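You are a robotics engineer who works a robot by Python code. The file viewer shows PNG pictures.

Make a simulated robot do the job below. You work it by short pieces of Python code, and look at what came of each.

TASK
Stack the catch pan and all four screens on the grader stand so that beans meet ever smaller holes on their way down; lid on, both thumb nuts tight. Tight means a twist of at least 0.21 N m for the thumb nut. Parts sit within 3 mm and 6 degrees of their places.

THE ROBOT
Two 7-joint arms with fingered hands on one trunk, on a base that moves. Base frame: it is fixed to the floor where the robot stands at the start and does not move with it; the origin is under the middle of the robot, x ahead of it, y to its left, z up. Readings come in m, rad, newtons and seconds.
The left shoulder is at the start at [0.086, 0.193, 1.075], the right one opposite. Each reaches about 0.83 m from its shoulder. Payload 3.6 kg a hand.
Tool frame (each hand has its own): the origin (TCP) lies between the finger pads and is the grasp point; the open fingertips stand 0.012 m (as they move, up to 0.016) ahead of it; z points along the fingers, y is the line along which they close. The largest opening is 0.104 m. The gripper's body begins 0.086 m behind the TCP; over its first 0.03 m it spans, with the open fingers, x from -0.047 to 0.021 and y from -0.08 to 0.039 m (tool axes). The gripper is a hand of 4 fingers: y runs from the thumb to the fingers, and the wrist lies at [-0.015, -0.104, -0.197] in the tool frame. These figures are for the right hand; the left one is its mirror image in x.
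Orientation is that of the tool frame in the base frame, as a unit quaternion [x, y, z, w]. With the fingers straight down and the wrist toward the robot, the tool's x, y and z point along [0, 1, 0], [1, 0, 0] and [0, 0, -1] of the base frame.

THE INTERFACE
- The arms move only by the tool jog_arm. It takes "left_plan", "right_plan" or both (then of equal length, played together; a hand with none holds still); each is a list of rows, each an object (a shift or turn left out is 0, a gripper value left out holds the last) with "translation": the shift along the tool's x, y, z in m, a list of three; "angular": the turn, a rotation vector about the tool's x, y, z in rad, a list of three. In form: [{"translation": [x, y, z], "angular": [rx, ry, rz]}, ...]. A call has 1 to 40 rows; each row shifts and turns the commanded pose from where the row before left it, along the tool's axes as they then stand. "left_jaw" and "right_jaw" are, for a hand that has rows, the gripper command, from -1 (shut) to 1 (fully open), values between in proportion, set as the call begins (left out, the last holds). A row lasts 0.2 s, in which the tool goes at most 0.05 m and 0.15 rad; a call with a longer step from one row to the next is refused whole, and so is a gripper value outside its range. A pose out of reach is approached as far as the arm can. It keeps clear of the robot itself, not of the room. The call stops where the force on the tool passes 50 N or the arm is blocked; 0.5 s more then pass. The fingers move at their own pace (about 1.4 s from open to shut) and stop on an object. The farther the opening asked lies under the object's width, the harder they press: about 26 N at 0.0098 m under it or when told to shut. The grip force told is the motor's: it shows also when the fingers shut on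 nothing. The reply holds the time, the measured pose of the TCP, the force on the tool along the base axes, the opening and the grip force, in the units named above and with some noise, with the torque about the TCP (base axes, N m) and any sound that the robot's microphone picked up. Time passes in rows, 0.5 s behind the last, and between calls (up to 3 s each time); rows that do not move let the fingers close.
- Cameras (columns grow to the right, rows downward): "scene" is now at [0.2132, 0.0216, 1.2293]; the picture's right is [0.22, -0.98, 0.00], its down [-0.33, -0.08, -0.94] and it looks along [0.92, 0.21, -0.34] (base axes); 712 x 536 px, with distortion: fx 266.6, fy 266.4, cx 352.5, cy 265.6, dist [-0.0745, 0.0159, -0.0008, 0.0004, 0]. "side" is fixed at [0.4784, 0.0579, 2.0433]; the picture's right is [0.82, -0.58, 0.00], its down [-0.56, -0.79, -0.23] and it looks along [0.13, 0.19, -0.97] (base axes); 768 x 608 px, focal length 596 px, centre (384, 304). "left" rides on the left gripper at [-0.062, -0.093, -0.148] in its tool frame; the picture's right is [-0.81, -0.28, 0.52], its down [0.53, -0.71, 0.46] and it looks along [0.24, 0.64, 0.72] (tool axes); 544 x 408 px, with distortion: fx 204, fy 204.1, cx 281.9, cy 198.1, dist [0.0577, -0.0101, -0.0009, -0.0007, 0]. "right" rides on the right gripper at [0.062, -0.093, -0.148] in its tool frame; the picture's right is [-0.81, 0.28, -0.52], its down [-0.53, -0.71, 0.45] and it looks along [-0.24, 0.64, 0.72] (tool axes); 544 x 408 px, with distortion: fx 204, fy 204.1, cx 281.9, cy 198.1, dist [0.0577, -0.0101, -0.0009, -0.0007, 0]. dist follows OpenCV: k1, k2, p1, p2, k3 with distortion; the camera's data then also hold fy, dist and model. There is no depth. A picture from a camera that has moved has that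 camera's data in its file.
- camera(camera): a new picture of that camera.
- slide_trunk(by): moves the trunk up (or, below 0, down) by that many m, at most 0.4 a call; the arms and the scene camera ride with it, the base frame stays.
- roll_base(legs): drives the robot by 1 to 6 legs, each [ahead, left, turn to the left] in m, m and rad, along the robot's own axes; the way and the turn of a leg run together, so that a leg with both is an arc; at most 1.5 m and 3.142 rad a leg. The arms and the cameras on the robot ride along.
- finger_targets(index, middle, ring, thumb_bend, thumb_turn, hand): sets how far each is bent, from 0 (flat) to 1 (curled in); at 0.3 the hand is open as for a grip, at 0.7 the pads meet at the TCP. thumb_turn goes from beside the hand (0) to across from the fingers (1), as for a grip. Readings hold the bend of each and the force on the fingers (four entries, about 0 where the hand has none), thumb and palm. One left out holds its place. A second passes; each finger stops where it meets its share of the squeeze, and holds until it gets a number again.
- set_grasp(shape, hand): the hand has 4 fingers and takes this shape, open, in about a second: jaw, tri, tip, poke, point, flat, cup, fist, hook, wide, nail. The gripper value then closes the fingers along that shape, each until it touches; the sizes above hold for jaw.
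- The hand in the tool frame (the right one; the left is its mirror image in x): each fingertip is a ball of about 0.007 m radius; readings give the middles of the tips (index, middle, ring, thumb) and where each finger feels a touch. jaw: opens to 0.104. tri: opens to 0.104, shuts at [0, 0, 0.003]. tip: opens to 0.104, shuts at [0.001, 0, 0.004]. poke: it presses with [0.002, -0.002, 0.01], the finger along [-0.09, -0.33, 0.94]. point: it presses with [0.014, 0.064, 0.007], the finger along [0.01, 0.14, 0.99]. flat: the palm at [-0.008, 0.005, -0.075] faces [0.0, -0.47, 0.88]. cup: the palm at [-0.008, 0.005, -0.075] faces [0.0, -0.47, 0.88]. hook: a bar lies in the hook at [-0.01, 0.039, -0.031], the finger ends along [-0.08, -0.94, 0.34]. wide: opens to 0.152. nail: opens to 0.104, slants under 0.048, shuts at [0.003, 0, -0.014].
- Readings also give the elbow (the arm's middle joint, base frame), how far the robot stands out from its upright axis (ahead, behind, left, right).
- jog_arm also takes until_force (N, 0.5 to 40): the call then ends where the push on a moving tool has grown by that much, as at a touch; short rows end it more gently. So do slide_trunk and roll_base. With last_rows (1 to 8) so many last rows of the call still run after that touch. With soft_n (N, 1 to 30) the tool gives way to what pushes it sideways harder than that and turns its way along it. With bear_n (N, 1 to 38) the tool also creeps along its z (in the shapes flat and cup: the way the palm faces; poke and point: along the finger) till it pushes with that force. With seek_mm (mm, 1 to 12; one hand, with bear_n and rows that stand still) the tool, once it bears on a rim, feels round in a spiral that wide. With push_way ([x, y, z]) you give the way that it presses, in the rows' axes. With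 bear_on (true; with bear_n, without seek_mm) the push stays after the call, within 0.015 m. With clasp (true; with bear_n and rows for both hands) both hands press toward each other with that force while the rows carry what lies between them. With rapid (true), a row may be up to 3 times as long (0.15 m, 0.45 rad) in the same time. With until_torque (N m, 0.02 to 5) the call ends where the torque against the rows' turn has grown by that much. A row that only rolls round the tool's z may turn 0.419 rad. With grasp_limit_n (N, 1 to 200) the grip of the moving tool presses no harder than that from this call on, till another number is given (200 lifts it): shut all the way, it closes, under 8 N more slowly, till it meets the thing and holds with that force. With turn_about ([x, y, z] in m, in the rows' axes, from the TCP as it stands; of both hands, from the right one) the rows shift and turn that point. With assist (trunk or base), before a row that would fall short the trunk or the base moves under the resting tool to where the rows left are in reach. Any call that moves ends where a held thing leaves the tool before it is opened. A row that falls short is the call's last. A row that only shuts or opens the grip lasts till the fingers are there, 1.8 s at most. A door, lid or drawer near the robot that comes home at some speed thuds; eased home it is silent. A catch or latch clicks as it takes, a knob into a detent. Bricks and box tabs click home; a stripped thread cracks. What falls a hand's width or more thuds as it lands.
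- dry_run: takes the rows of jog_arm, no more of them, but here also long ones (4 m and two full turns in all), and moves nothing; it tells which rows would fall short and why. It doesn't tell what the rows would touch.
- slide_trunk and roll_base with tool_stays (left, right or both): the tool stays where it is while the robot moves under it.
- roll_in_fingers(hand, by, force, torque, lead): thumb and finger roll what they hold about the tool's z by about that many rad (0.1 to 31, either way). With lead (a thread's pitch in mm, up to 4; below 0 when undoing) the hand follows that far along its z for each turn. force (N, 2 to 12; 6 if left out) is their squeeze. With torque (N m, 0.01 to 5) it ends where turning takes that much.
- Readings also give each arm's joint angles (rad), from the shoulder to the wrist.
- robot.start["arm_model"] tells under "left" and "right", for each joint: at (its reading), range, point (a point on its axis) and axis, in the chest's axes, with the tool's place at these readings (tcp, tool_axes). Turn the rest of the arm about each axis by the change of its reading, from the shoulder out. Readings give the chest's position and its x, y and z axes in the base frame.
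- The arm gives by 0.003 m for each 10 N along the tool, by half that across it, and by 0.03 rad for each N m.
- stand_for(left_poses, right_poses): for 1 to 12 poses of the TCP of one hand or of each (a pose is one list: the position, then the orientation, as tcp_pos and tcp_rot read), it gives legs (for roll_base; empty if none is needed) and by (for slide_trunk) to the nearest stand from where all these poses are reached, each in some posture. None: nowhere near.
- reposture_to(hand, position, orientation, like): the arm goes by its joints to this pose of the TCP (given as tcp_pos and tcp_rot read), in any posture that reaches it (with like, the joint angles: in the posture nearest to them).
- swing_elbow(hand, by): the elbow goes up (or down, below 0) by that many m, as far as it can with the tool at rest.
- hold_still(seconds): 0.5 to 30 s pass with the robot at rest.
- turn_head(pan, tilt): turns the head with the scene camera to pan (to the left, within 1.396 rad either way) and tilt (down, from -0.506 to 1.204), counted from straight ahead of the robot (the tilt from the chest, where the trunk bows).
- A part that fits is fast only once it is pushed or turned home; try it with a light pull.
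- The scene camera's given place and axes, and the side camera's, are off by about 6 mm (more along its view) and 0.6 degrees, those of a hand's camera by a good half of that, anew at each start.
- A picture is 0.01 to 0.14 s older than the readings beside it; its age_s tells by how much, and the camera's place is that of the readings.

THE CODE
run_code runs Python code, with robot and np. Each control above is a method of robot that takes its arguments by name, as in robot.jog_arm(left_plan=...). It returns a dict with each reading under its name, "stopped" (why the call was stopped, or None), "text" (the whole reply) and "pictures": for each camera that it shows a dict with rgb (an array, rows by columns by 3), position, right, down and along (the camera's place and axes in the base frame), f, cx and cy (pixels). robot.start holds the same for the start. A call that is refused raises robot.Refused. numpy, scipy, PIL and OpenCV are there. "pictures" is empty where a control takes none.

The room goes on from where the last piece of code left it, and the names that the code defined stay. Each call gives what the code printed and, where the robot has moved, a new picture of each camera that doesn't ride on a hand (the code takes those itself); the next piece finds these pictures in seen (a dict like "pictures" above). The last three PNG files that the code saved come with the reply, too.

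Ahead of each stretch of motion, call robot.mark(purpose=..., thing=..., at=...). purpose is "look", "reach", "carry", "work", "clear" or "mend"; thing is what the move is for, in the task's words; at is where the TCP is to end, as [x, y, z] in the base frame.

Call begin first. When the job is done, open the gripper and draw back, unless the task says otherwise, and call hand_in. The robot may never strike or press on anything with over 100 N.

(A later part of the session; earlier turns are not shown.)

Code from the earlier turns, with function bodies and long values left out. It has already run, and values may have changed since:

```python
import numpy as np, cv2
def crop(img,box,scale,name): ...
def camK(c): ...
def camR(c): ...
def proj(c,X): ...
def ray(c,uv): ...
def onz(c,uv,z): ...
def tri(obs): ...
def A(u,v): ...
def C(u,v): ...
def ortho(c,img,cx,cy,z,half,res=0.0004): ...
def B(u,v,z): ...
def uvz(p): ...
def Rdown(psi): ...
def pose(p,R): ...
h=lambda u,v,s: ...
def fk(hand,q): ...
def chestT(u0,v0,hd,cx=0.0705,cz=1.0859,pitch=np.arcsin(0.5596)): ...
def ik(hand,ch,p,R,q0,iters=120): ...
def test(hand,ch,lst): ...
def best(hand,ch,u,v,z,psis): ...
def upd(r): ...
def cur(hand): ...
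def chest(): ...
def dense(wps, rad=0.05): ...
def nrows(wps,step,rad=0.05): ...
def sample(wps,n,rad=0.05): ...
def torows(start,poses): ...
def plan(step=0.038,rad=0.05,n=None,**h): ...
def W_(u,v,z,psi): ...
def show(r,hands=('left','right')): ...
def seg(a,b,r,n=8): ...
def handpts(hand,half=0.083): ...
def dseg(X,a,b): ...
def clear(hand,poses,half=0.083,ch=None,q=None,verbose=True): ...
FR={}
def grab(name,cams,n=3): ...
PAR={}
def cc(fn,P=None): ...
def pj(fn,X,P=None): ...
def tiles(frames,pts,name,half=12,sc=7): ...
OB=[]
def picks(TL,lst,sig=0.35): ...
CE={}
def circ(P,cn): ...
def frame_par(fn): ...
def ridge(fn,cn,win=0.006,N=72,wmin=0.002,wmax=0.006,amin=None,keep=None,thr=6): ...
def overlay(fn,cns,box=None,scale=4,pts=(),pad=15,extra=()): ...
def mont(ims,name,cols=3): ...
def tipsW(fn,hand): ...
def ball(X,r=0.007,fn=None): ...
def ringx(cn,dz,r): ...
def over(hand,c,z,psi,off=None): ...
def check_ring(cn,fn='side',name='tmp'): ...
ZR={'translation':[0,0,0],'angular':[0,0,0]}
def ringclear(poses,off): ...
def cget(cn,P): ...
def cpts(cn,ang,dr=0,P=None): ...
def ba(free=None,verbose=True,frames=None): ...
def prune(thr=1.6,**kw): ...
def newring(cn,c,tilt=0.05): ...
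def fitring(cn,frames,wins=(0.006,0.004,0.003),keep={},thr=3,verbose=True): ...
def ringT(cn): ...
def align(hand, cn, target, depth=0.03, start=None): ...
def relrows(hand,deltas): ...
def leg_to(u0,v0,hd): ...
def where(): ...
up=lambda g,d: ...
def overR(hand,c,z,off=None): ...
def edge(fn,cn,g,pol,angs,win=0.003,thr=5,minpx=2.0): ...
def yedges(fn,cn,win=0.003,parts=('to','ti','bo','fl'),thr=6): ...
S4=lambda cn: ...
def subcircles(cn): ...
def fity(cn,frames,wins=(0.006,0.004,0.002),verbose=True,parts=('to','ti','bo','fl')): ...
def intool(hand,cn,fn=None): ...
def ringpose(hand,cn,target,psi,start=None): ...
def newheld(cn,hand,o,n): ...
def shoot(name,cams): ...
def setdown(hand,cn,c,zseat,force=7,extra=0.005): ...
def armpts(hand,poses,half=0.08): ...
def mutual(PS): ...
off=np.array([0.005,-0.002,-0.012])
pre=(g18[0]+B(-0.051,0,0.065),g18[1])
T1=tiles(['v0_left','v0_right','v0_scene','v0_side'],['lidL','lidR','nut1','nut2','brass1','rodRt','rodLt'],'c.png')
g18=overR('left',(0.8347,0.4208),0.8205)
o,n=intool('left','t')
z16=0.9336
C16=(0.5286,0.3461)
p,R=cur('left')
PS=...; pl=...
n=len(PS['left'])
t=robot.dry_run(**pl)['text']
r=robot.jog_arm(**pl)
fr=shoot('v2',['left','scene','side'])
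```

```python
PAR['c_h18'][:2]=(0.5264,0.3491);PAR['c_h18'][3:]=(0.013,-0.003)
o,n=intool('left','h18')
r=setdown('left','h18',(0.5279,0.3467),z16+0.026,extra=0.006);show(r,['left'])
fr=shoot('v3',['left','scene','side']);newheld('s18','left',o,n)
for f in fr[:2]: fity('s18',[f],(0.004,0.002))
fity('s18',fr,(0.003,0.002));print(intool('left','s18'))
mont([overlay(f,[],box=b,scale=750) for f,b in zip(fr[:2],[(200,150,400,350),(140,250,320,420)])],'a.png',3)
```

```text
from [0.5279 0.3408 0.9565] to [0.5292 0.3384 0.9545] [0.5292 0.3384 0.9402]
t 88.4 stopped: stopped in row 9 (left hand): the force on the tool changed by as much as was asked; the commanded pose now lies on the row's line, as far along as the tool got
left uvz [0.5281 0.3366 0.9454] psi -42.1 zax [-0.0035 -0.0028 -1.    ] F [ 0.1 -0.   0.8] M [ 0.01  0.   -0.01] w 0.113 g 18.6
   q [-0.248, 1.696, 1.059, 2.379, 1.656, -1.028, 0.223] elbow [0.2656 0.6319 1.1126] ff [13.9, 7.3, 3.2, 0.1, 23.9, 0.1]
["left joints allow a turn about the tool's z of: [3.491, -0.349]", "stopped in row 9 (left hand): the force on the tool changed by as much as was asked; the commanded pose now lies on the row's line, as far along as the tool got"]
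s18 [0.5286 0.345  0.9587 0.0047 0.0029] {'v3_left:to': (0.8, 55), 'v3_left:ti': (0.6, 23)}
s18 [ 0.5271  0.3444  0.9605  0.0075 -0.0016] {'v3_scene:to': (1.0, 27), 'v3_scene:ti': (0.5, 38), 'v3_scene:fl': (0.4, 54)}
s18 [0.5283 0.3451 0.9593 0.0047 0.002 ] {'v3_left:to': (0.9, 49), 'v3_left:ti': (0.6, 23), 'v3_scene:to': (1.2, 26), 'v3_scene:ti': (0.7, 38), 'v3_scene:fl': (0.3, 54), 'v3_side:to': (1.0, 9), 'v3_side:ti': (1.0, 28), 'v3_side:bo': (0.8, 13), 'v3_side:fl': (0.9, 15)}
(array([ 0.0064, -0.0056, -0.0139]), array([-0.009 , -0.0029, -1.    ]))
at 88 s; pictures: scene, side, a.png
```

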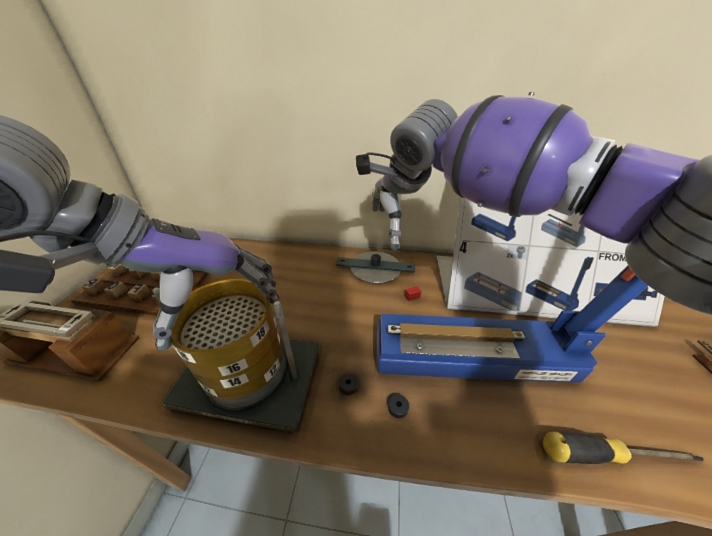

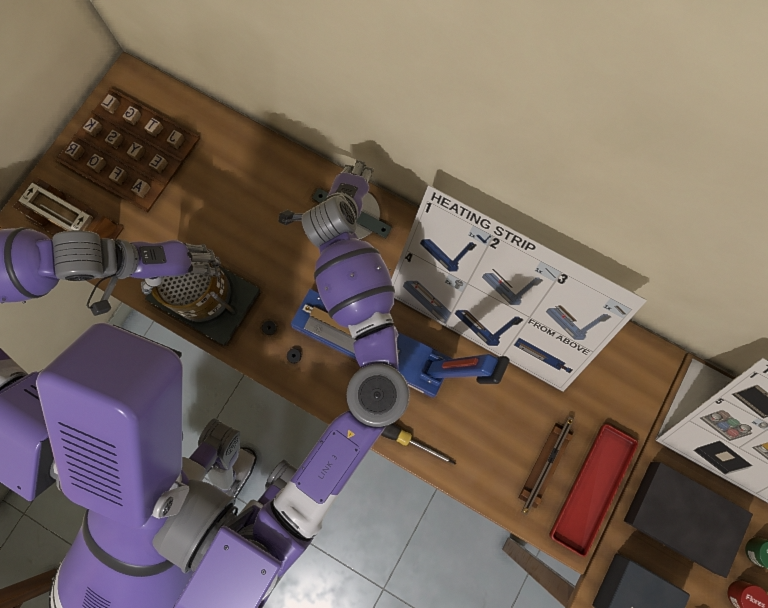

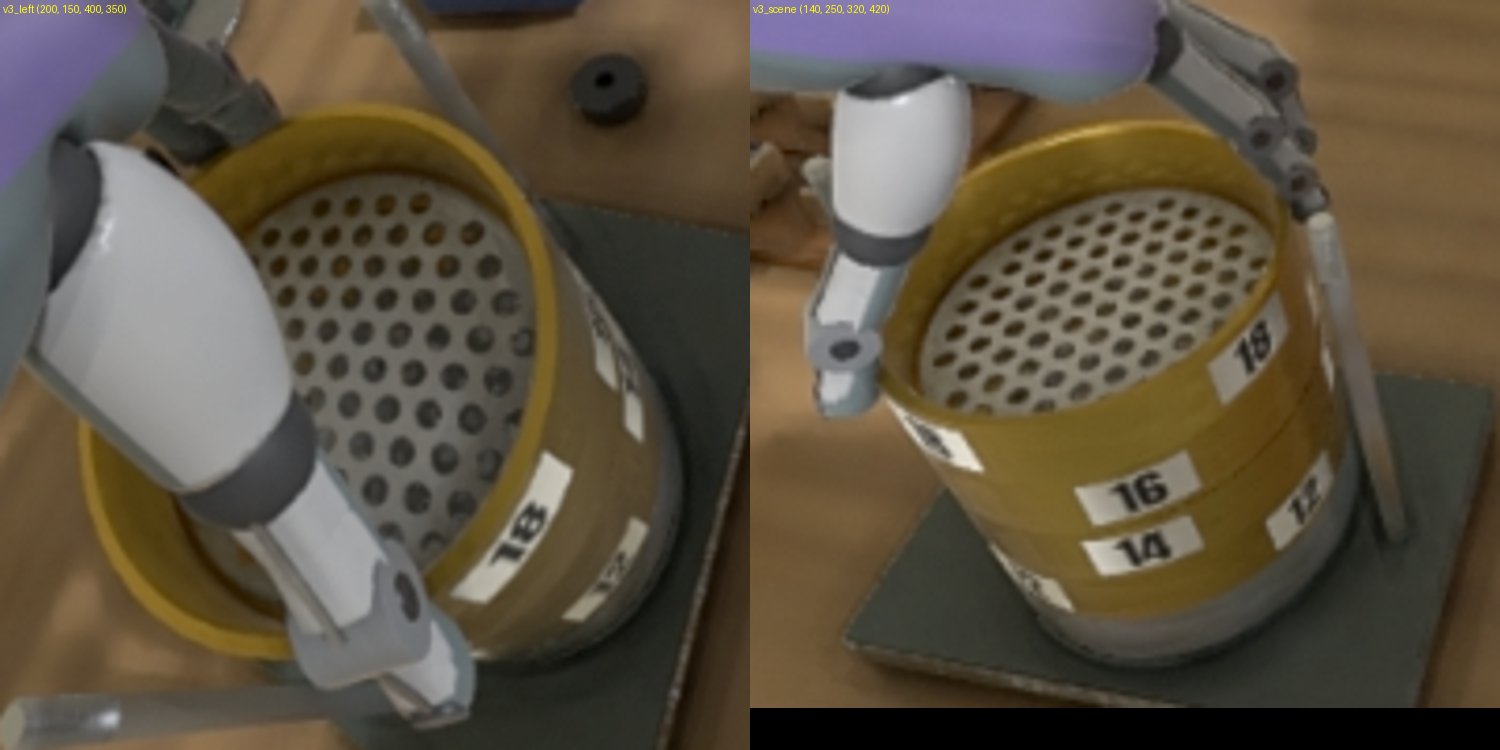

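```python
for st in[(0.121,0.133,0),(0.08,0.20,0),(0.07,0.23,0),(0.09,0.20,6)]:
    ch=chestT(*st);print(st)
    for nm,u,v,z in[('nut1',.5386,.1864,.812),('nut2',.5143,.1096,.812),('lid',.528,.346,.985),('rodR',.528,.266,.98),('rodL',.528,.427,.98)]:
        print('   ',nm,[(psi,round(float(best('right',ch,u,v,z,[psi])[0]),2)) for psi in(-20,0,20,40,60)])
_=ba(verbose=False,frames=[f for f in FR if any(o[0]==f for o in OB)]);
for k in('p_lidL','p_lidR','p_nut1','p_nut2','p_rodRt','p_rodLt','cam_right','cam_left','cam_scene'): print(k,PAR[k])
lc_=(PAR['p_lidL']+PAR['p_lidR'])/2;print(lc_,np.linalg.norm(PAR['p_lidL']-PAR['p_lidR']))
a=np.linspace(0,2*np.pi,41)
def cx(c,z,r): return np.stack([c[0]+r*np.cos(a),c[1]+r*np.sin(a),z+0*a],-1)
def boxat(fn,X,hw):
    uv=pj(fn,X)[0];return (int(uv[0]-hw),int(uv[1]-hw),int(uv[0]+hw),int(uv[1]+hw))
ex=[cx(lc_,lc_[2],.010),cx(lc_,lc_[2]+.018,.010),cx(lc_,lc_[2]-.007,.057)]
mont([overlay(f,[],box=boxat(f,lc_,hw),scale=560,extra=ex) for f,hw in[('v0_right',70),('v1_left',70),('s2_left',50),('v0_right',25),('v1_left',28),('s2_left',22)]],'a.png',3)
n1=PAR['p_nut1'];n2=PAR['p_nut2'];ex=[cx(n1,n1[2],.0135),cx(n1,n1[2]-.012,.0135),cx(n2,n2[2],.0135),cx(n2,n2[2]-.012,.0135)]
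mont([overlay(f,[],box=boxat(f,n,hw),scale=400,extra=ex) for f,n,hw in[('s6_left',n1,25),('v0_scene',n1,16),('s0_scene',n2,18),('s0_right',n2,25)]],'b.png',4)
```

```text
(0.121, 0.133, 0)
    nut1 [(-20, 0.35), (0, 0.33), (20, 0.27), (40, 0.28), (60, 0.35)]
    nut2 [(-20, 0.16), (0, 0.07), (20, 0.04), (40, 0.07), (60, 0.16)]
    lid [(-20, 0.03), (0, 0.15), (20, 0.26), (40, 0.36), (60, 0.43)]
    rodR [(-20, 0.25), (0, 0.35), (20, 0.47), (40, 0.48), (60, 0.52)]
    rodL [(-20, -0.16), (0, -0.1), (20, 0.0), (40, 0.1), (60, 0.17)]
(0.08, 0.2, 0)
    nut1 [(-20, 0.37), (0, 0.29), (20, 0.27), (40, 0.31), (60, 0.31)]
    nut2 [(-20, 0.15), (0, 0.09), (20, 0.09), (40, 0.16), (60, 0.1)]
    lid [(-20, 0.26), (0, 0.38), (20, 0.49), (40, 0.56), (60, 0.47)]
    rodR [(-20, 0.27), (0, 0.38), (20, 0.43), (40, 0.44), (60, 0.39)]
    rodL [(-20, -0.01), (0, 0.12), (20, 0.23), (40, 0.33), (60, 0.38)]
(0.07, 0.23, 0)
    nut1 [(-20, 0.34), (0, 0.27), (20, 0.26), (40, 0.32), (60, 0.18)]
    nut2 [(-20, 0.13), (0, 0.09), (20, 0.11), (40, 0.2), (60, 0.0)]
    lid [(-20, 0.28), (0, 0.39), (20, 0.5), (40, 0.58), (60, 0.41)]
    rodR [(-20, 0.28), (0, 0.39), (20, 0.4), (40, 0.42), (60, 0.31)]
    rodL [(-20, 0.09), (0, 0.22), (20, 0.33), (40, 0.42), (60, 0.45)]
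(0.09, 0.2, 6)
    nut1 [(-20, 0.26), (0, 0.18), (20, 0.15), (40, 0.19), (60, 0.29)]
    nut2 [(-20, 0.03), (0, -0.01), (20, -0.01), (40, 0.05), (60, 0.14)]
    lid [(-20, 0.25), (0, 0.35), (20, 0.48), (40, 0.53), (60, 0.57)]
    rodR [(-20, 0.24), (0, 0.33), (20, 0.32), (40, 0.32), (60, 0.39)]
    rodL [(-20, 0.11), (0, 0.24), (20, 0.35), (40, 0.45), (60, 0.52)]
p_lidL [0.8443 0.2482 0.8185]
p_lidR [0.846  0.0885 0.8179]
p_nut1 [0.5385 0.1868 0.8166]
p_nut2 [0.5142 0.11   0.8168]
p_rodRt [0.5282 0.266  0.9831]
p_rodLt [0.5276 0.4272 0.9819]
cam_right [ 0.0016  0.0019 -0.0021 -0.003  -0.001   0.0001]
cam_left [-0.0031  0.002  -0.0047 -0.0016 -0.0034 -0.0063]
cam_scene [-0.0044  0.0069  0.0041 -0.0067 -0.0033  0.0003]
[0.8452 0.1683 0.8182] 0.15971838714556488
at 88 s; pictures: a.png, b.png
```

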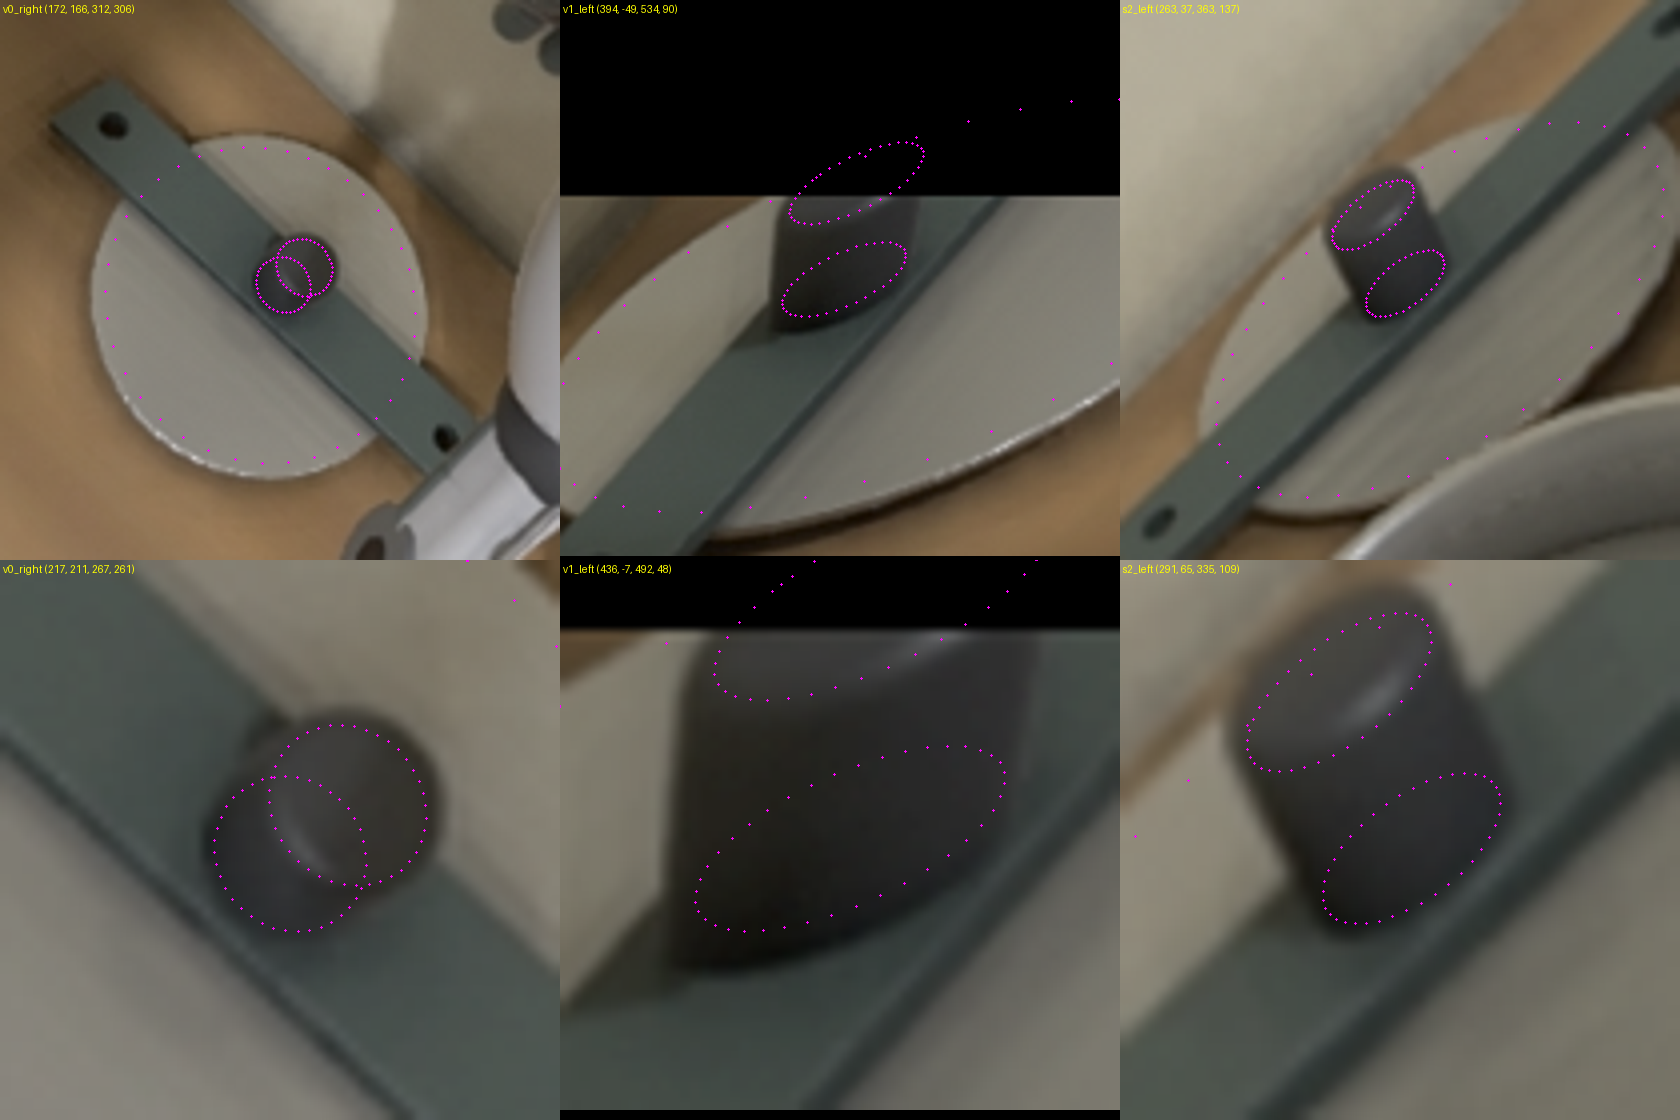

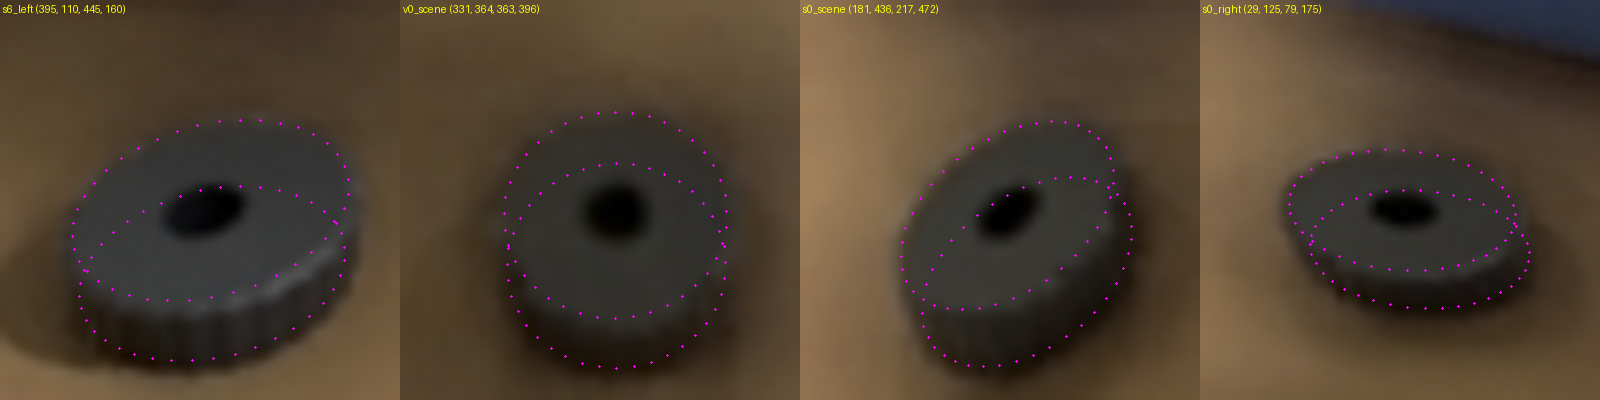

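```python
def camfor(hand,pose_):
    c=dict(FR['v0_'+hand]);p0,R0=c['tcp'][hand];p,R=pose_
    c['position']=p+R@R0.T@(c['position']-p0)
    for k in('right','down','along'): c[k]=R@R0.T@c[k]
    return c
for cand in[(.58,.58,.98,-60),(.58,.58,.92,-60),(.56,.58,.92,-65),(.56,.57,.94,-70),(.54,.58,.94,-60)]:
    c=camfor('left',W_(*cand));print(cand,uvz(c['position']),proj(c,[B(.528,.427,.983),B(.528,.266,.983),B(.528,.427,1.01)]).round().tolist(),end=' ')
    clear('left',[W_(*cand)]*2,0.079,chestT(0.075,0.215,0))
print(uvz(onz(cc('v0_side'),[(30,188),(88,222)],0.87)))
print(tri([(cc('u0_scene'),(22,299)),(cc('u0_side'),(20,199))]))
```

```text
(0.58, 0.58, 0.98, -60) [0.4796 0.6275 1.1274] [[346.0, 97.0], [352.0, 15.0], [339.0, 73.0]] left margin (np.float64(0.63), 1, np.int64(5)) q [-0.31  1.84  1.06  1.51  2.23 -1.3  -0.9 ] elbow [0.26 0.7  1.13] {}
(0.58, 0.58, 0.92, -60) [0.4796 0.6275 1.0674] [[326.0, 37.0], [338.0, -46.0], [313.0, -3.0]] left margin (np.float64(0.64), 1, np.int64(5)) q [-0.38  1.81  0.98  1.56  2.22 -1.16 -0.97] elbow [0.25 0.7  1.12] {}
(0.56, 0.58, 0.92, -65) [0.4642 0.6361 1.0674] [[292.0, 55.0], [301.0, -17.0], [276.0, 22.0]] left margin (np.float64(0.63), 1, np.int64(5)) q [-0.35  1.77  0.97  1.6   2.23 -1.21 -1.04] elbow [0.24 0.71 1.11] {}
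(0.56, 0.57, 0.94, -70) [0.4694 0.6342 1.0874] [[290.0, 86.0], [290.0, 17.0], [275.0, 60.0]] left margin (np.float64(0.59), 0, np.int64(5)) q [-0.35  1.81  1.01  1.58  2.27 -1.29 -1.08] elbow [0.25 0.7  1.12] {}
(0.54, 0.58, 0.94, -60) [0.4396 0.6275 1.0874] [[295.0, 79.0], [313.0, -1.0], [281.0, 52.0]] left margin (np.float64(0.72), 0, np.int64(5)) q [-0.25  1.68  0.98  1.71  2.14 -1.25 -0.87] elbow [0.22 0.72 1.1 ] {}
[[0.5326 0.7731 0.87  ]
 [0.5328 0.6202 0.87  ]]
(array([0.1379, 0.9018, 0.8877]), [array([ 1.2, -0.2]), array([-0.7,  0.2])])
at 88 s; pictures: none, as the robot has not moved
```

```python
lidc=np.array([0.8455,0.1680]);KO=np.array([-0.0025,0,0])
gk=over('right',lidc,0.834,23,KO);p,R=cur('left')
lp=W_(.616,.495,1.0,-60)
def mk(): 
    p,R=cur('left');return plan(step=0.034,rad=0.04,left=[(p+[0,0,0.075],R),W_(.58,.43,1.025,-52),lp],right=[up(gk,0.06),up(gk,0.028)])
pl,PS=mk();clear('left',PS['left'],0.079);clear('right',PS['right'],0.04);mutual(PS)
t=robot.dry_run(**pl)['text'];print(t);assert 'short' not in t
robot.mark(purpose='clear',thing='screen 18',at=list(lp[0]))
r=robot.jog_arm(left_plan=[ZR],left_jaw=0.88);show(r,['left'])
robot.mark(purpose='reach',thing='lid',at=list(gk[0]))
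r=upd(robot.set_grasp(shape='tri',hand='right'));print(r['right_fingertips'])
pl,PS=mk();r=robot.jog_arm(**pl,right_jaw=0.0);show(r);print(r['right_fingertips'],uvz(gk[0]))
fr=shoot('v4',['right','left','scene','side'])
newring('s18b',PAR['c_s18'])
for f in fr[1:]: fity('s18b',[f],(0.003,0.002))
fity('s18b',fr[1:],(0.003,0.002))
ex=[cx(lidc,.8183,.0118),cx(lidc,.8383,.0118),cx(lidc,.8125,.0615)]+[ball(x,0.007,'v4_right') for x in tipsW('v4_right','right')]
mont([overlay('v4_right',[],box=(150,120,390,360),scale=700,extra=ex),overlay('v4_left',S4('s18b'),scale=700,pad=30)],'a.png',2)
```

```text
left margin (np.float64(0.14), 0, np.int64(4)) q [-0.22  1.83  1.01  1.54  2.23 -1.33 -0.87] elbow [0.29 0.62 1.14] {('rodR', 'hand'): (0.039, 0, 5), ('rodL', 'hand'): (0.046, 0, 31)}
right margin (np.float64(0.26), 6, np.int64(7)) q [ 2.15  0.06 -1.65  0.78 -1.76  0.9  -2.73] elbow [ 0.52 -0.05  1.08] {}
mutual [0.13 0.12 0.12 0.13 0.14 0.16 0.18 0.19 0.2  0.21]
every row is in reach
left fingertips at the last pose, as now bent (base frame): [[0.4, 0.668, 0.999], [0.409, 0.682, 0.996], [0.415, 0.699, 0.999], [0.294, 0.75, 1.006]]
right fingertips at the last pose, as now bent (base frame): [[0.745, 0.567, 0.872], [0.758, 0.557, 0.871], [0.77, 0.546, 0.875], [0.642, 0.447, 0.873]]
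t 89.8 stopped: None
left uvz [0.5281 0.3366 0.9454] psi -42.1 zax [-0.0035 -0.0028 -1.    ] F [0.3 1.  0.4] M [ 0.02 -0.02 -0.01] w 0.1439 g 0.1
   q [-0.248, 1.696, 1.059, 2.379, 1.656, -1.028, 0.222] elbow [0.2664 0.6324 1.1125] ff [0.0, 0.0, 0.0, 0.0, 0.0, 0.1]
["left joints allow a turn about the tool's z of: [3.491, -0.349]"]
[[0.0089, 0.0599, 0.0019], [-0.0082, 0.0591, 0.0029], [-0.0251, -0.0071, -0.0518], [0.0018, -0.0594, 0.001]]
t 93.2 stopped: None
left uvz [0.6161 0.4982 0.9986] psi -59.5 zax [-0.0084  0.0076 -0.9999] F [ 1.   0.3 -0.2] M [-0.02  0.01  0.01] w 0.144 g 0.0
   q [-0.258, 1.824, 1.059, 1.538, 2.208, -1.344, -0.85] elbow [0.2952 0.6216 1.1354] ff [0.1, 0.0, 0.1, 0.0, 0.0, 0.1]
right uvz [0.8439 0.1723 0.8634] psi 23.1 zax [ 0.0014 -0.0014 -1.    ] F [-0.   0.2  0.2] M [-0.01  0.    0.02] w 0.0511 g 0.2
   q [2.124, 0.068, -1.571, 0.803, -1.834, 0.939, -2.737] elbow [ 0.5188 -0.0567  1.0653] ff [0.1, 0.1, 0.1, 0.1, 0.0, 0.0]
["left joints allow a turn about the tool's z of: [1.745, -3.84]", "right joints allow a turn about the tool's z of: [0.873, 0.0]"]
[[0.009, 0.0334, 0.0043], [-0.0088, 0.0328, 0.0047], [-0.0258, -0.0071, -0.0545], [-0.0004, -0.0343, 0.0033]] [0.8445 0.1703 0.834 ]
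s18b [0.5297 0.3477 0.9608 0.0067 0.0096] {'v4_left:to': (0.5, 59), 'v4_left:ti': (0.6, 33), 'v4_left:bo': (2.0, 7), 'v4_left:fl': (0.6, 18)}
s18b [ 0.528   0.3461  0.9582  0.0043 -0.0003] {'v4_scene:to': (0.6, 68), 'v4_scene:ti': (0.7, 37), 'v4_scene:fl': (0.2, 55)}
s18b [ 0.5268  0.3418  0.9705 -0.0002 -0.0311] {'v4_side:to': (0.7, 62), 'v4_side:ti': (0.8, 40), 'v4_side:bo': (0.8, 14), 'v4_side:fl': (0.4, 57)}
s18b [ 0.5265  0.3409  0.9722  0.0063 -0.033 ] {'v4_left:ti': (1.2, 9), 'v4_left:bo': (0.9, 9), 'v4_side:to': (0.6, 61), 'v4_side:ti': (0.7, 38), 'v4_side:bo': (0.8, 14), 'v4_side:fl': (0.4, 58)}
at 93 s; pictures: scene, side, a.png
```

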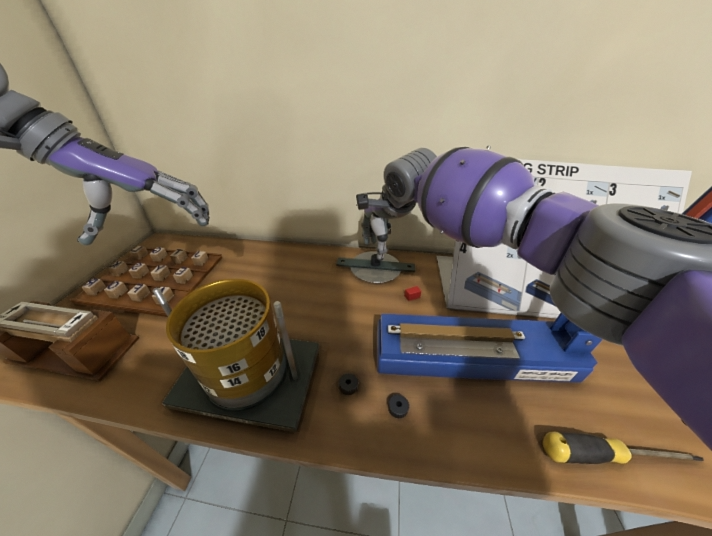

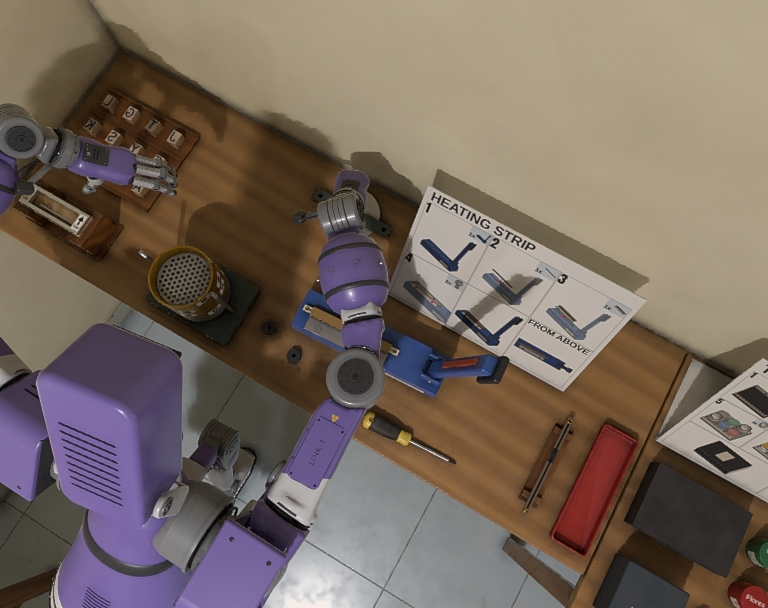

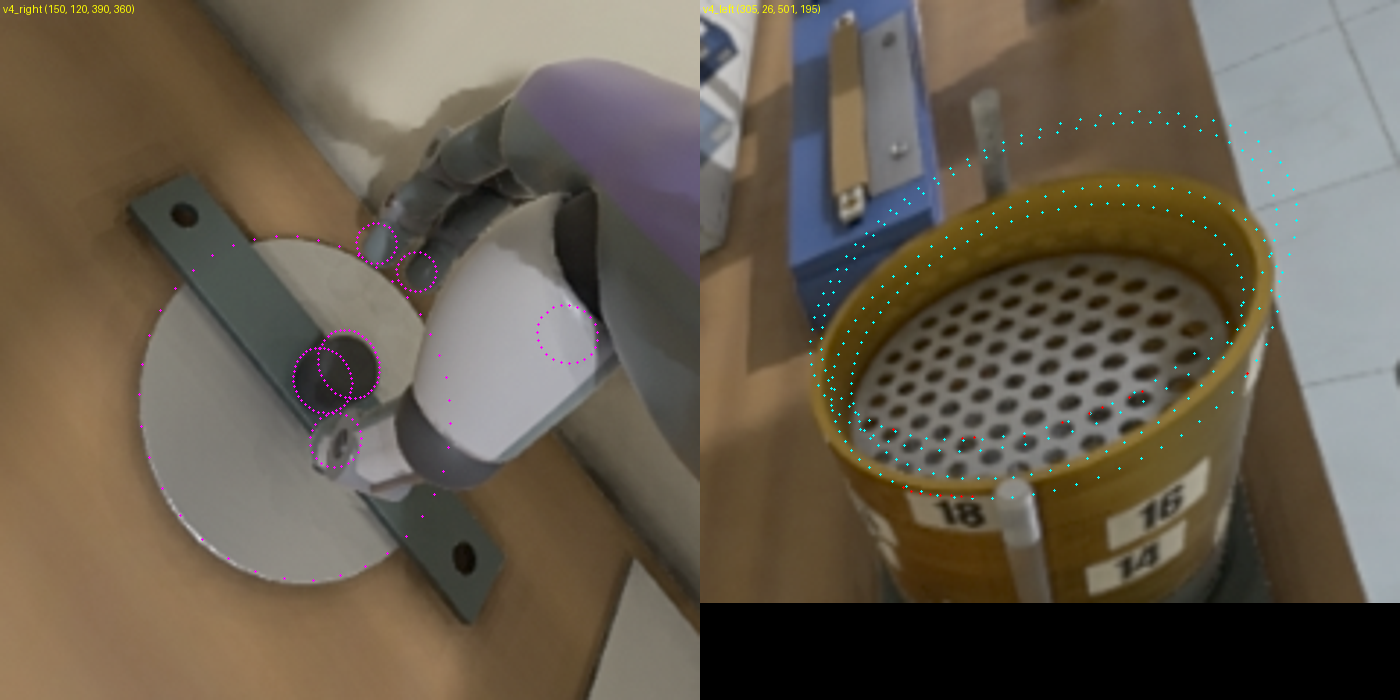

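```python
for k in [k for k in CE if k[1].startswith('s18b')]: del CE[k]
newring('s18b',PAR['c_s18']);fity('s18b',['v4_left','v4_scene','v4_side'],(0.003,0.002))
def blob(fn,uv,rad=6,dark=True):
    g=FR[fn]['rgb'].astype(float).mean(2);uv=np.array(uv,float)
    for it in range(3):
        x0,y0=int(round(uv[0])),int(round(uv[1]));yy,xx=np.mgrid[y0-rad-2:y0+rad+3,x0-rad-2:x0+rad+3];P_=g[yy,xx];d=np.hypot(xx-uv[0],yy-uv[1])
        bg=np.median(P_[(d>rad-1)&(d<rad+0.7)]);fg=np.percentile(P_[d<rad*0.5],30)
        w=np.clip((bg-P_)/(bg-fg),0,1);w=np.clip((w-0.2)/0.55,0,1)*(d<rad);uv=np.array([(w*xx).sum(),(w*yy).sum()])/w.sum()
    return uv,np.sqrt(w.sum()/np.pi)
hs=[blob('v4_right',pj('v4_right',PAR[k])[0],8) for k in('p_lidL','p_lidR')];X=uvz(onz(cc('v4_right'),[x[0] for x in hs],0.8183));print(hs,X,X.mean(0),np.linalg.norm(X[0]-X[1]))
for k,x in zip(('lidL','lidR'),hs): OB.append(('v4_right',k,x[0],0.3))
lidc=X.mean(0)[:2]
gk=overR('right',lidc,0.8325,(0,0))
pl,PS=plan(step=0.012,right=[gk]);r=robot.jog_arm(**pl,until_force=5);show(r,['right']);print(uvz(gk[0]))
fr=shoot('v5',['right'])
hs=[blob('v5_right',pj('v5_right',PAR[k])[0],9) for k in('p_lidL','p_lidR')];X=uvz(onz(cc('v5_right'),[x[0] for x in hs],0.8183));print(hs,X,X.mean(0),np.linalg.norm(X[0]-X[1]))
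p,R=cur('right');o=R.T@(B(*X.mean(0))-p);print(o)
if np.abs(o[:2]).max()<0.003 and not r['stopped']:
    r=robot.jog_arm(right_plan=[ZR],right_jaw=-1,grasp_limit_n=20);show(r,['right']);print(r.get('right_touch'),r['right_fingertips'])
fr=shoot('v6',['right'])
mont([overlay(f,[],box=(150,120,390,360),scale=700,pts=['lidL','lidR']) for f in('v5_right','v6_right')],'a.png',2)
```

```text
s18b [ 0.5279  0.3463  0.9584  0.0078 -0.0051] {'v4_left:to': (1.2, 42), 'v4_left:ti': (1.4, 20), 'v4_left:bo': (0.7, 6), 'v4_scene:to': (0.6, 68), 'v4_scene:ti': (0.8, 38), 'v4_scene:fl': (0.4, 55), 'v4_side:to': (1.1, 56), 'v4_side:ti': (1.0, 38), 'v4_side:bo': (0.8, 13), 'v4_side:fl': (0.4, 58)}
[(array([212.7118, 193.298 ]), np.float64(4.544754193077067)), (array([308.7932, 310.9856]), np.float64(4.805959881947724))] [[0.8438 0.2466 0.8183]
 [0.8449 0.0877 0.8183]] [0.8444 0.1672 0.8183] 0.15887503601137345
t 95.0 stopped: None
right uvz [0.846  0.1641 0.8313] psi 23.1 zax [-0.     -0.0028 -1.    ] F [-0.4  0.4 -0.3] M [0.04 0.01 0.01] w 0.0511 g 0.0
   q [2.075, 0.068, -1.585, 0.782, -1.852, 0.888, -2.747] elbow [ 0.5185 -0.0539  1.0534] ff [0.0, 0.1, 0.0, 0.0, 0.0, 0.0]
["right joints allow a turn about the tool's z of: [0.873, 0.0]"]
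[0.8444 0.1672 0.8325]
[(array([216.5864, 174.9271]), np.float64(4.999176625448088)), (array([324.2668, 305.8957]), np.float64(5.1588343757842665))] [[0.8429 0.2472 0.8183]
 [0.8442 0.0883 0.8183]] [0.8436 0.1677 0.8183] 0.15887449147315233
[ 0.0044 -0.0008  0.013 ]
at 95 s; pictures: scene, side, a.png
```

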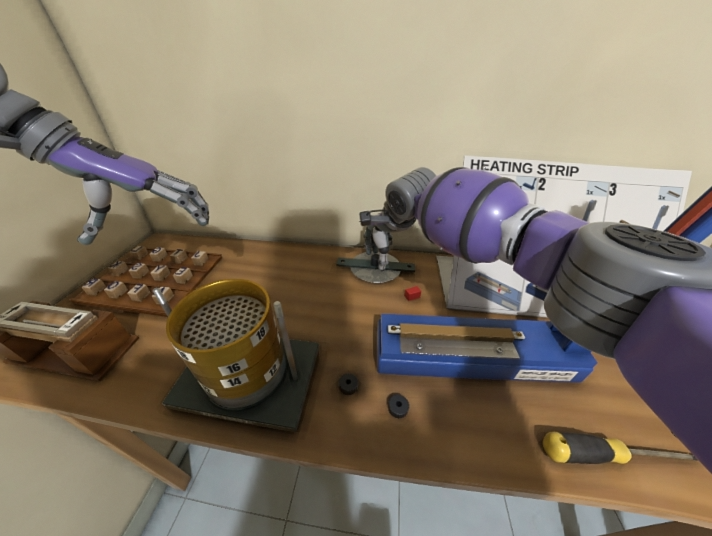

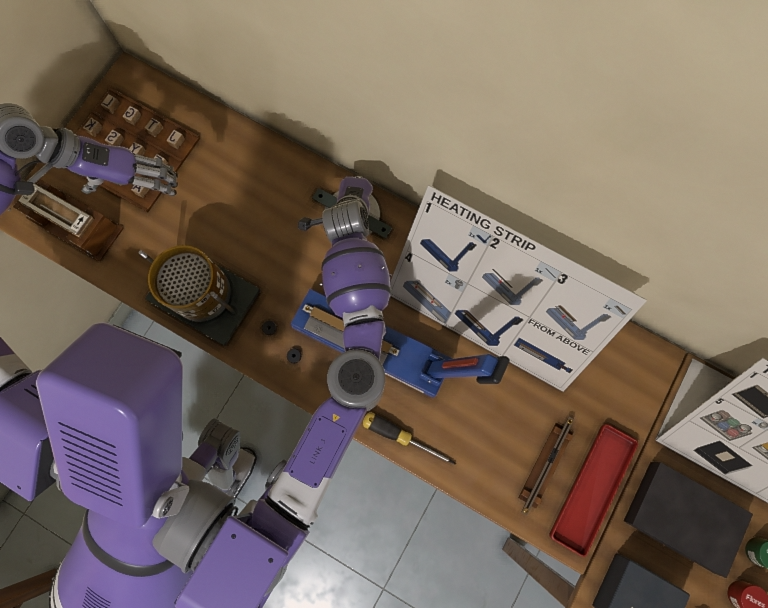

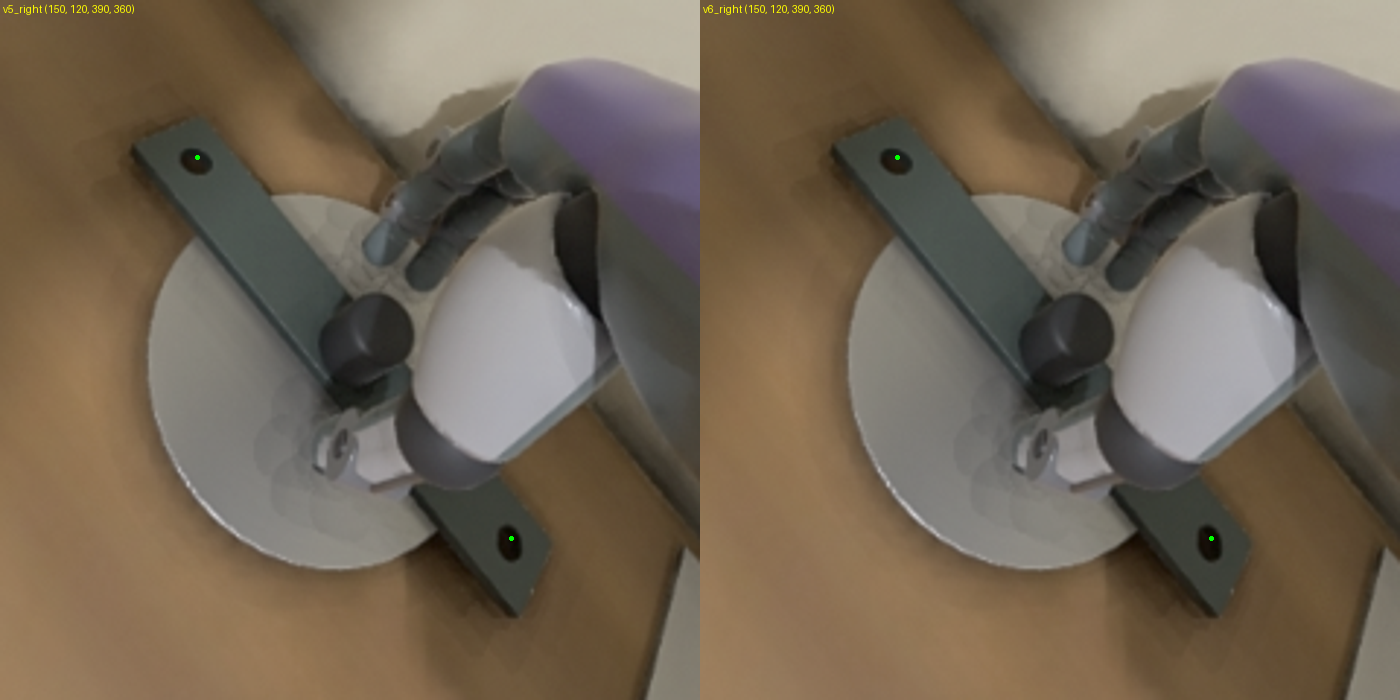

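```python
r=robot.jog_arm(right_plan=[{'translation':[0.0035,0,0],'angular':[0,0,0]}]);show(r,['right'])
p,R=cur('right');o=R.T@(B(0.8440,0.1675,0.818)-p);print(o)
if np.abs(o[:2]).max()<0.0028:
    r=robot.jog_arm(right_plan=[ZR],right_jaw=-1,grasp_limit_n=20);show(r,['right']);print(r.get('right_touch'),r['right_fingertips'])
fr=shoot('v6',['right'])
mont([overlay(f,[],box=(150,120,390,360),scale=800,pts=['lidL','lidR']) for f in('v6_right',)],'a.png',2)
```

```text
t 95.4 stopped: None
right uvz [0.8431 0.1686 0.8316] psi 23.1 zax [-0.     -0.0028 -1.    ] F [-0.5  0.3  0.7] M [-0.    0.02 -0.03] w 0.0511 g 0.1
   q [2.075, 0.066, -1.588, 0.787, -1.857, 0.89, -2.735] elbow [ 0.5198 -0.0563  1.0527] ff [0.0, 0.0, 0.0, 0.0, 0.1, 0.0]
["right joints allow a turn about the tool's z of: [0.873, 0.0]"]
[-0.0014  0.0004  0.0136]
t 97.7 stopped: None
right uvz [0.8431 0.169  0.8324] psi 23.1 zax [-0.     -0.0028 -1.    ] F [-0.9  0.1 -0.2] M [-0.01  0.04 -0.02] w 0.0163 g 15.5
   q [2.075, 0.065, -1.588, 0.784, -1.857, 0.888, -2.735] elbow [ 0.5186 -0.0514  1.0504] ff [5.7, 6.7, 0.1, 0.1, 12.9, 0.0]
["right joints allow a turn about the tool's z of: [0.873, 0.0]"]
[[0.0067, 0.009, 0.004], [-0.0074, 0.0119, 0.003], None, [-0.0009, -0.0098, 0.0028]] [[0.0098, 0.0124, 0.0031], [-0.0102, 0.0161, 0.0032], [-0.0258, -0.0071, -0.0614], [0.0005, -0.0147, 0.0031]]
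at 98 s; pictures: scene, side, a.png
```

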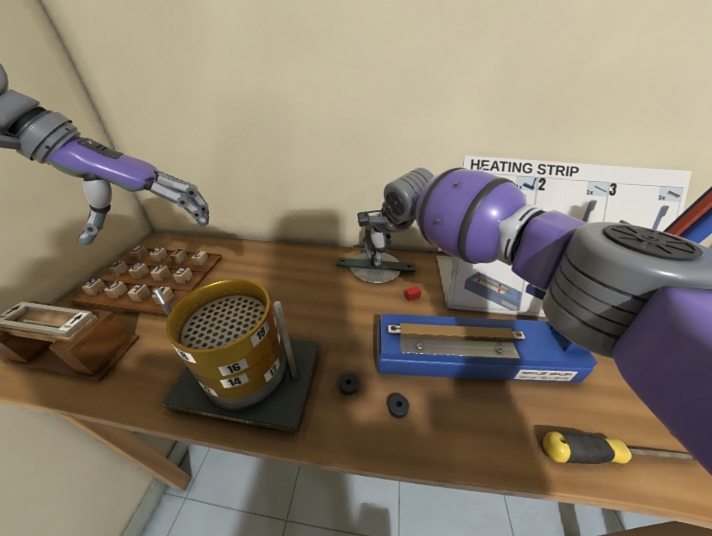

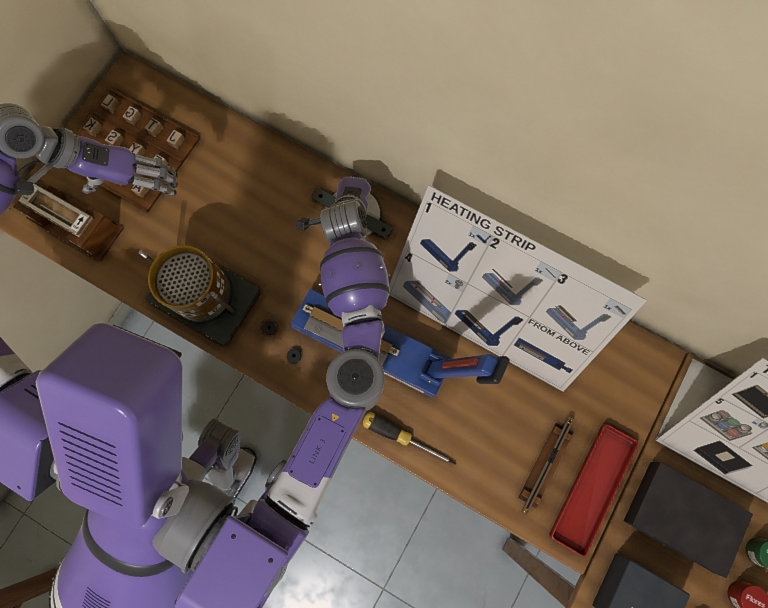

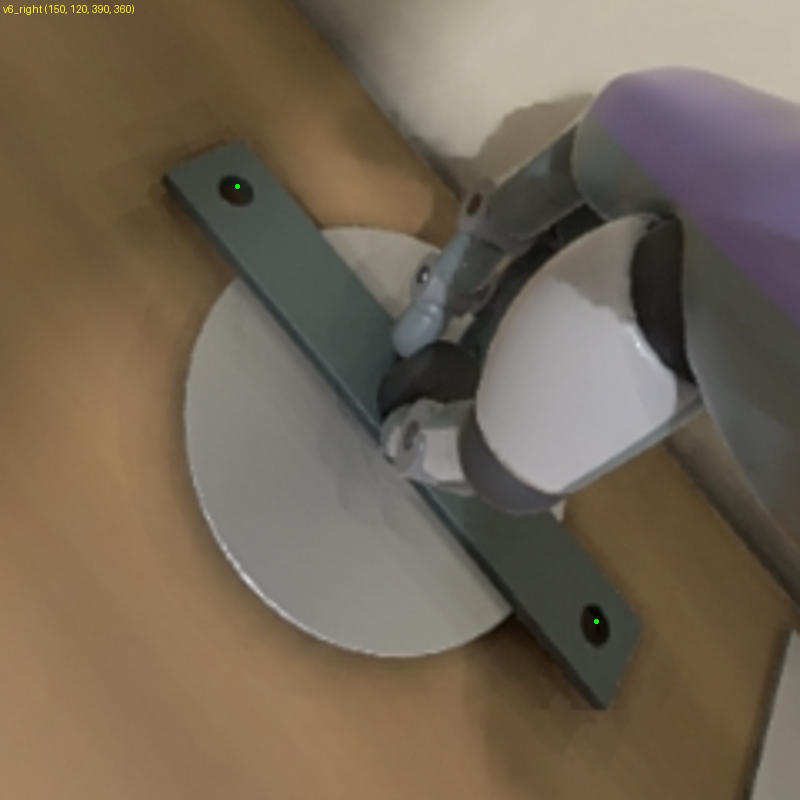

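```python
p,R=cur('right')
pl,PS=plan(step=0.03,rad=0.06,right=[(p+[0,0,0.07],R),(B(.69,.17,1.035),R)]);clear('right',PS['right'],0.02)
t=robot.dry_run(**pl)['text'];assert 'short' not in t,t
robot.mark(purpose='carry',thing='lid',at=list(B(.528,.346,.982)))
r=robot.jog_arm(**pl);show(r,['right']);print(r.get('right_touch'))
if not r['stopped'] and r['right_gripper_width']>0.012:
    lg=leg_to(0.078,0.215,0);print(lg);r=robot.roll_base(legs=[lg]);show(r);where()
fr=shoot('w0',['right','left','scene','side'])
mont([overlay('w0_right',[],box=(0,0,544,408),scale=900,pts=['rodRt','rodLt']),overlay('w0_left',[],box=(0,0,544,408),scale=900,pts=['rodRt','rodLt'])],'a.png',2)
T1=tiles(fr,['nut1','nut2','brass1','brass2','rodRt','rodLt'],'c.png',half=12,sc=10)
```

```text
right margin (np.float64(0.27), 0, np.int64(7)) q [ 2.44  0.36 -1.45  1.61 -1.79  1.36 -2.26] elbow [ 0.49 -0.15  1.17] {}
t 100.3 stopped: None
right uvz [0.6911 0.1697 1.0334] psi 23.1 zax [ 0.0014 -0.0014 -1.    ] F [-0.8 -0.4 -2.5] M [ 0.03 -0.01  0.01] w 0.0142 g 20.5
   q [2.456, 0.37, -1.473, 1.616, -1.778, 1.339, -2.253] elbow [ 0.4936 -0.1483  1.1683] ff [10.2, 13.4, 0.0, 0.1, 18.3, 0.1]
["right joints allow a turn about the tool's z of: [1.92, -0.524]"]
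[[0.006, 0.0096, 0.0033], [-0.0078, 0.0133, 0.0043], None, [-0.0007, -0.0094, 0.0036]]
[-0.046602287343658864, 0.07850429368715682, 0.0036528642898073227]
t 102.1 stopped: None
left uvz [0.569  0.5791 1.    ] psi -59.6 zax [-0.0062  0.0037 -1.    ] F [-0.   0.1  0. ] M [-0.   -0.03 -0.01] w 0.144 g 0.0
   q [-0.258, 1.822, 1.059, 1.538, 2.211, -1.342, -0.855] elbow [0.2494 0.7012 1.1369] ff [0.0, 0.0, 0.0, 0.2, 0.1, 0.0]
right uvz [0.6446 0.2503 1.0342] psi 23.5 zax [-0.     -0.0028 -1.    ] F [-0.4  1.1 -2.7] M [0.01 0.03 0.01] w 0.0142 g 20.0
   q [2.454, 0.368, -1.473, 1.613, -1.778, 1.339, -2.255] elbow [ 0.448  -0.0659  1.1704] ff [10.6, 12.6, 0.0, 0.0, 17.5, 0.0]
robot [0.0759 0.2085 0.    ] -0.0 chest [0.1459 0.2132 1.0907]
at 102 s; pictures: scene, side, a.png, c.png
```

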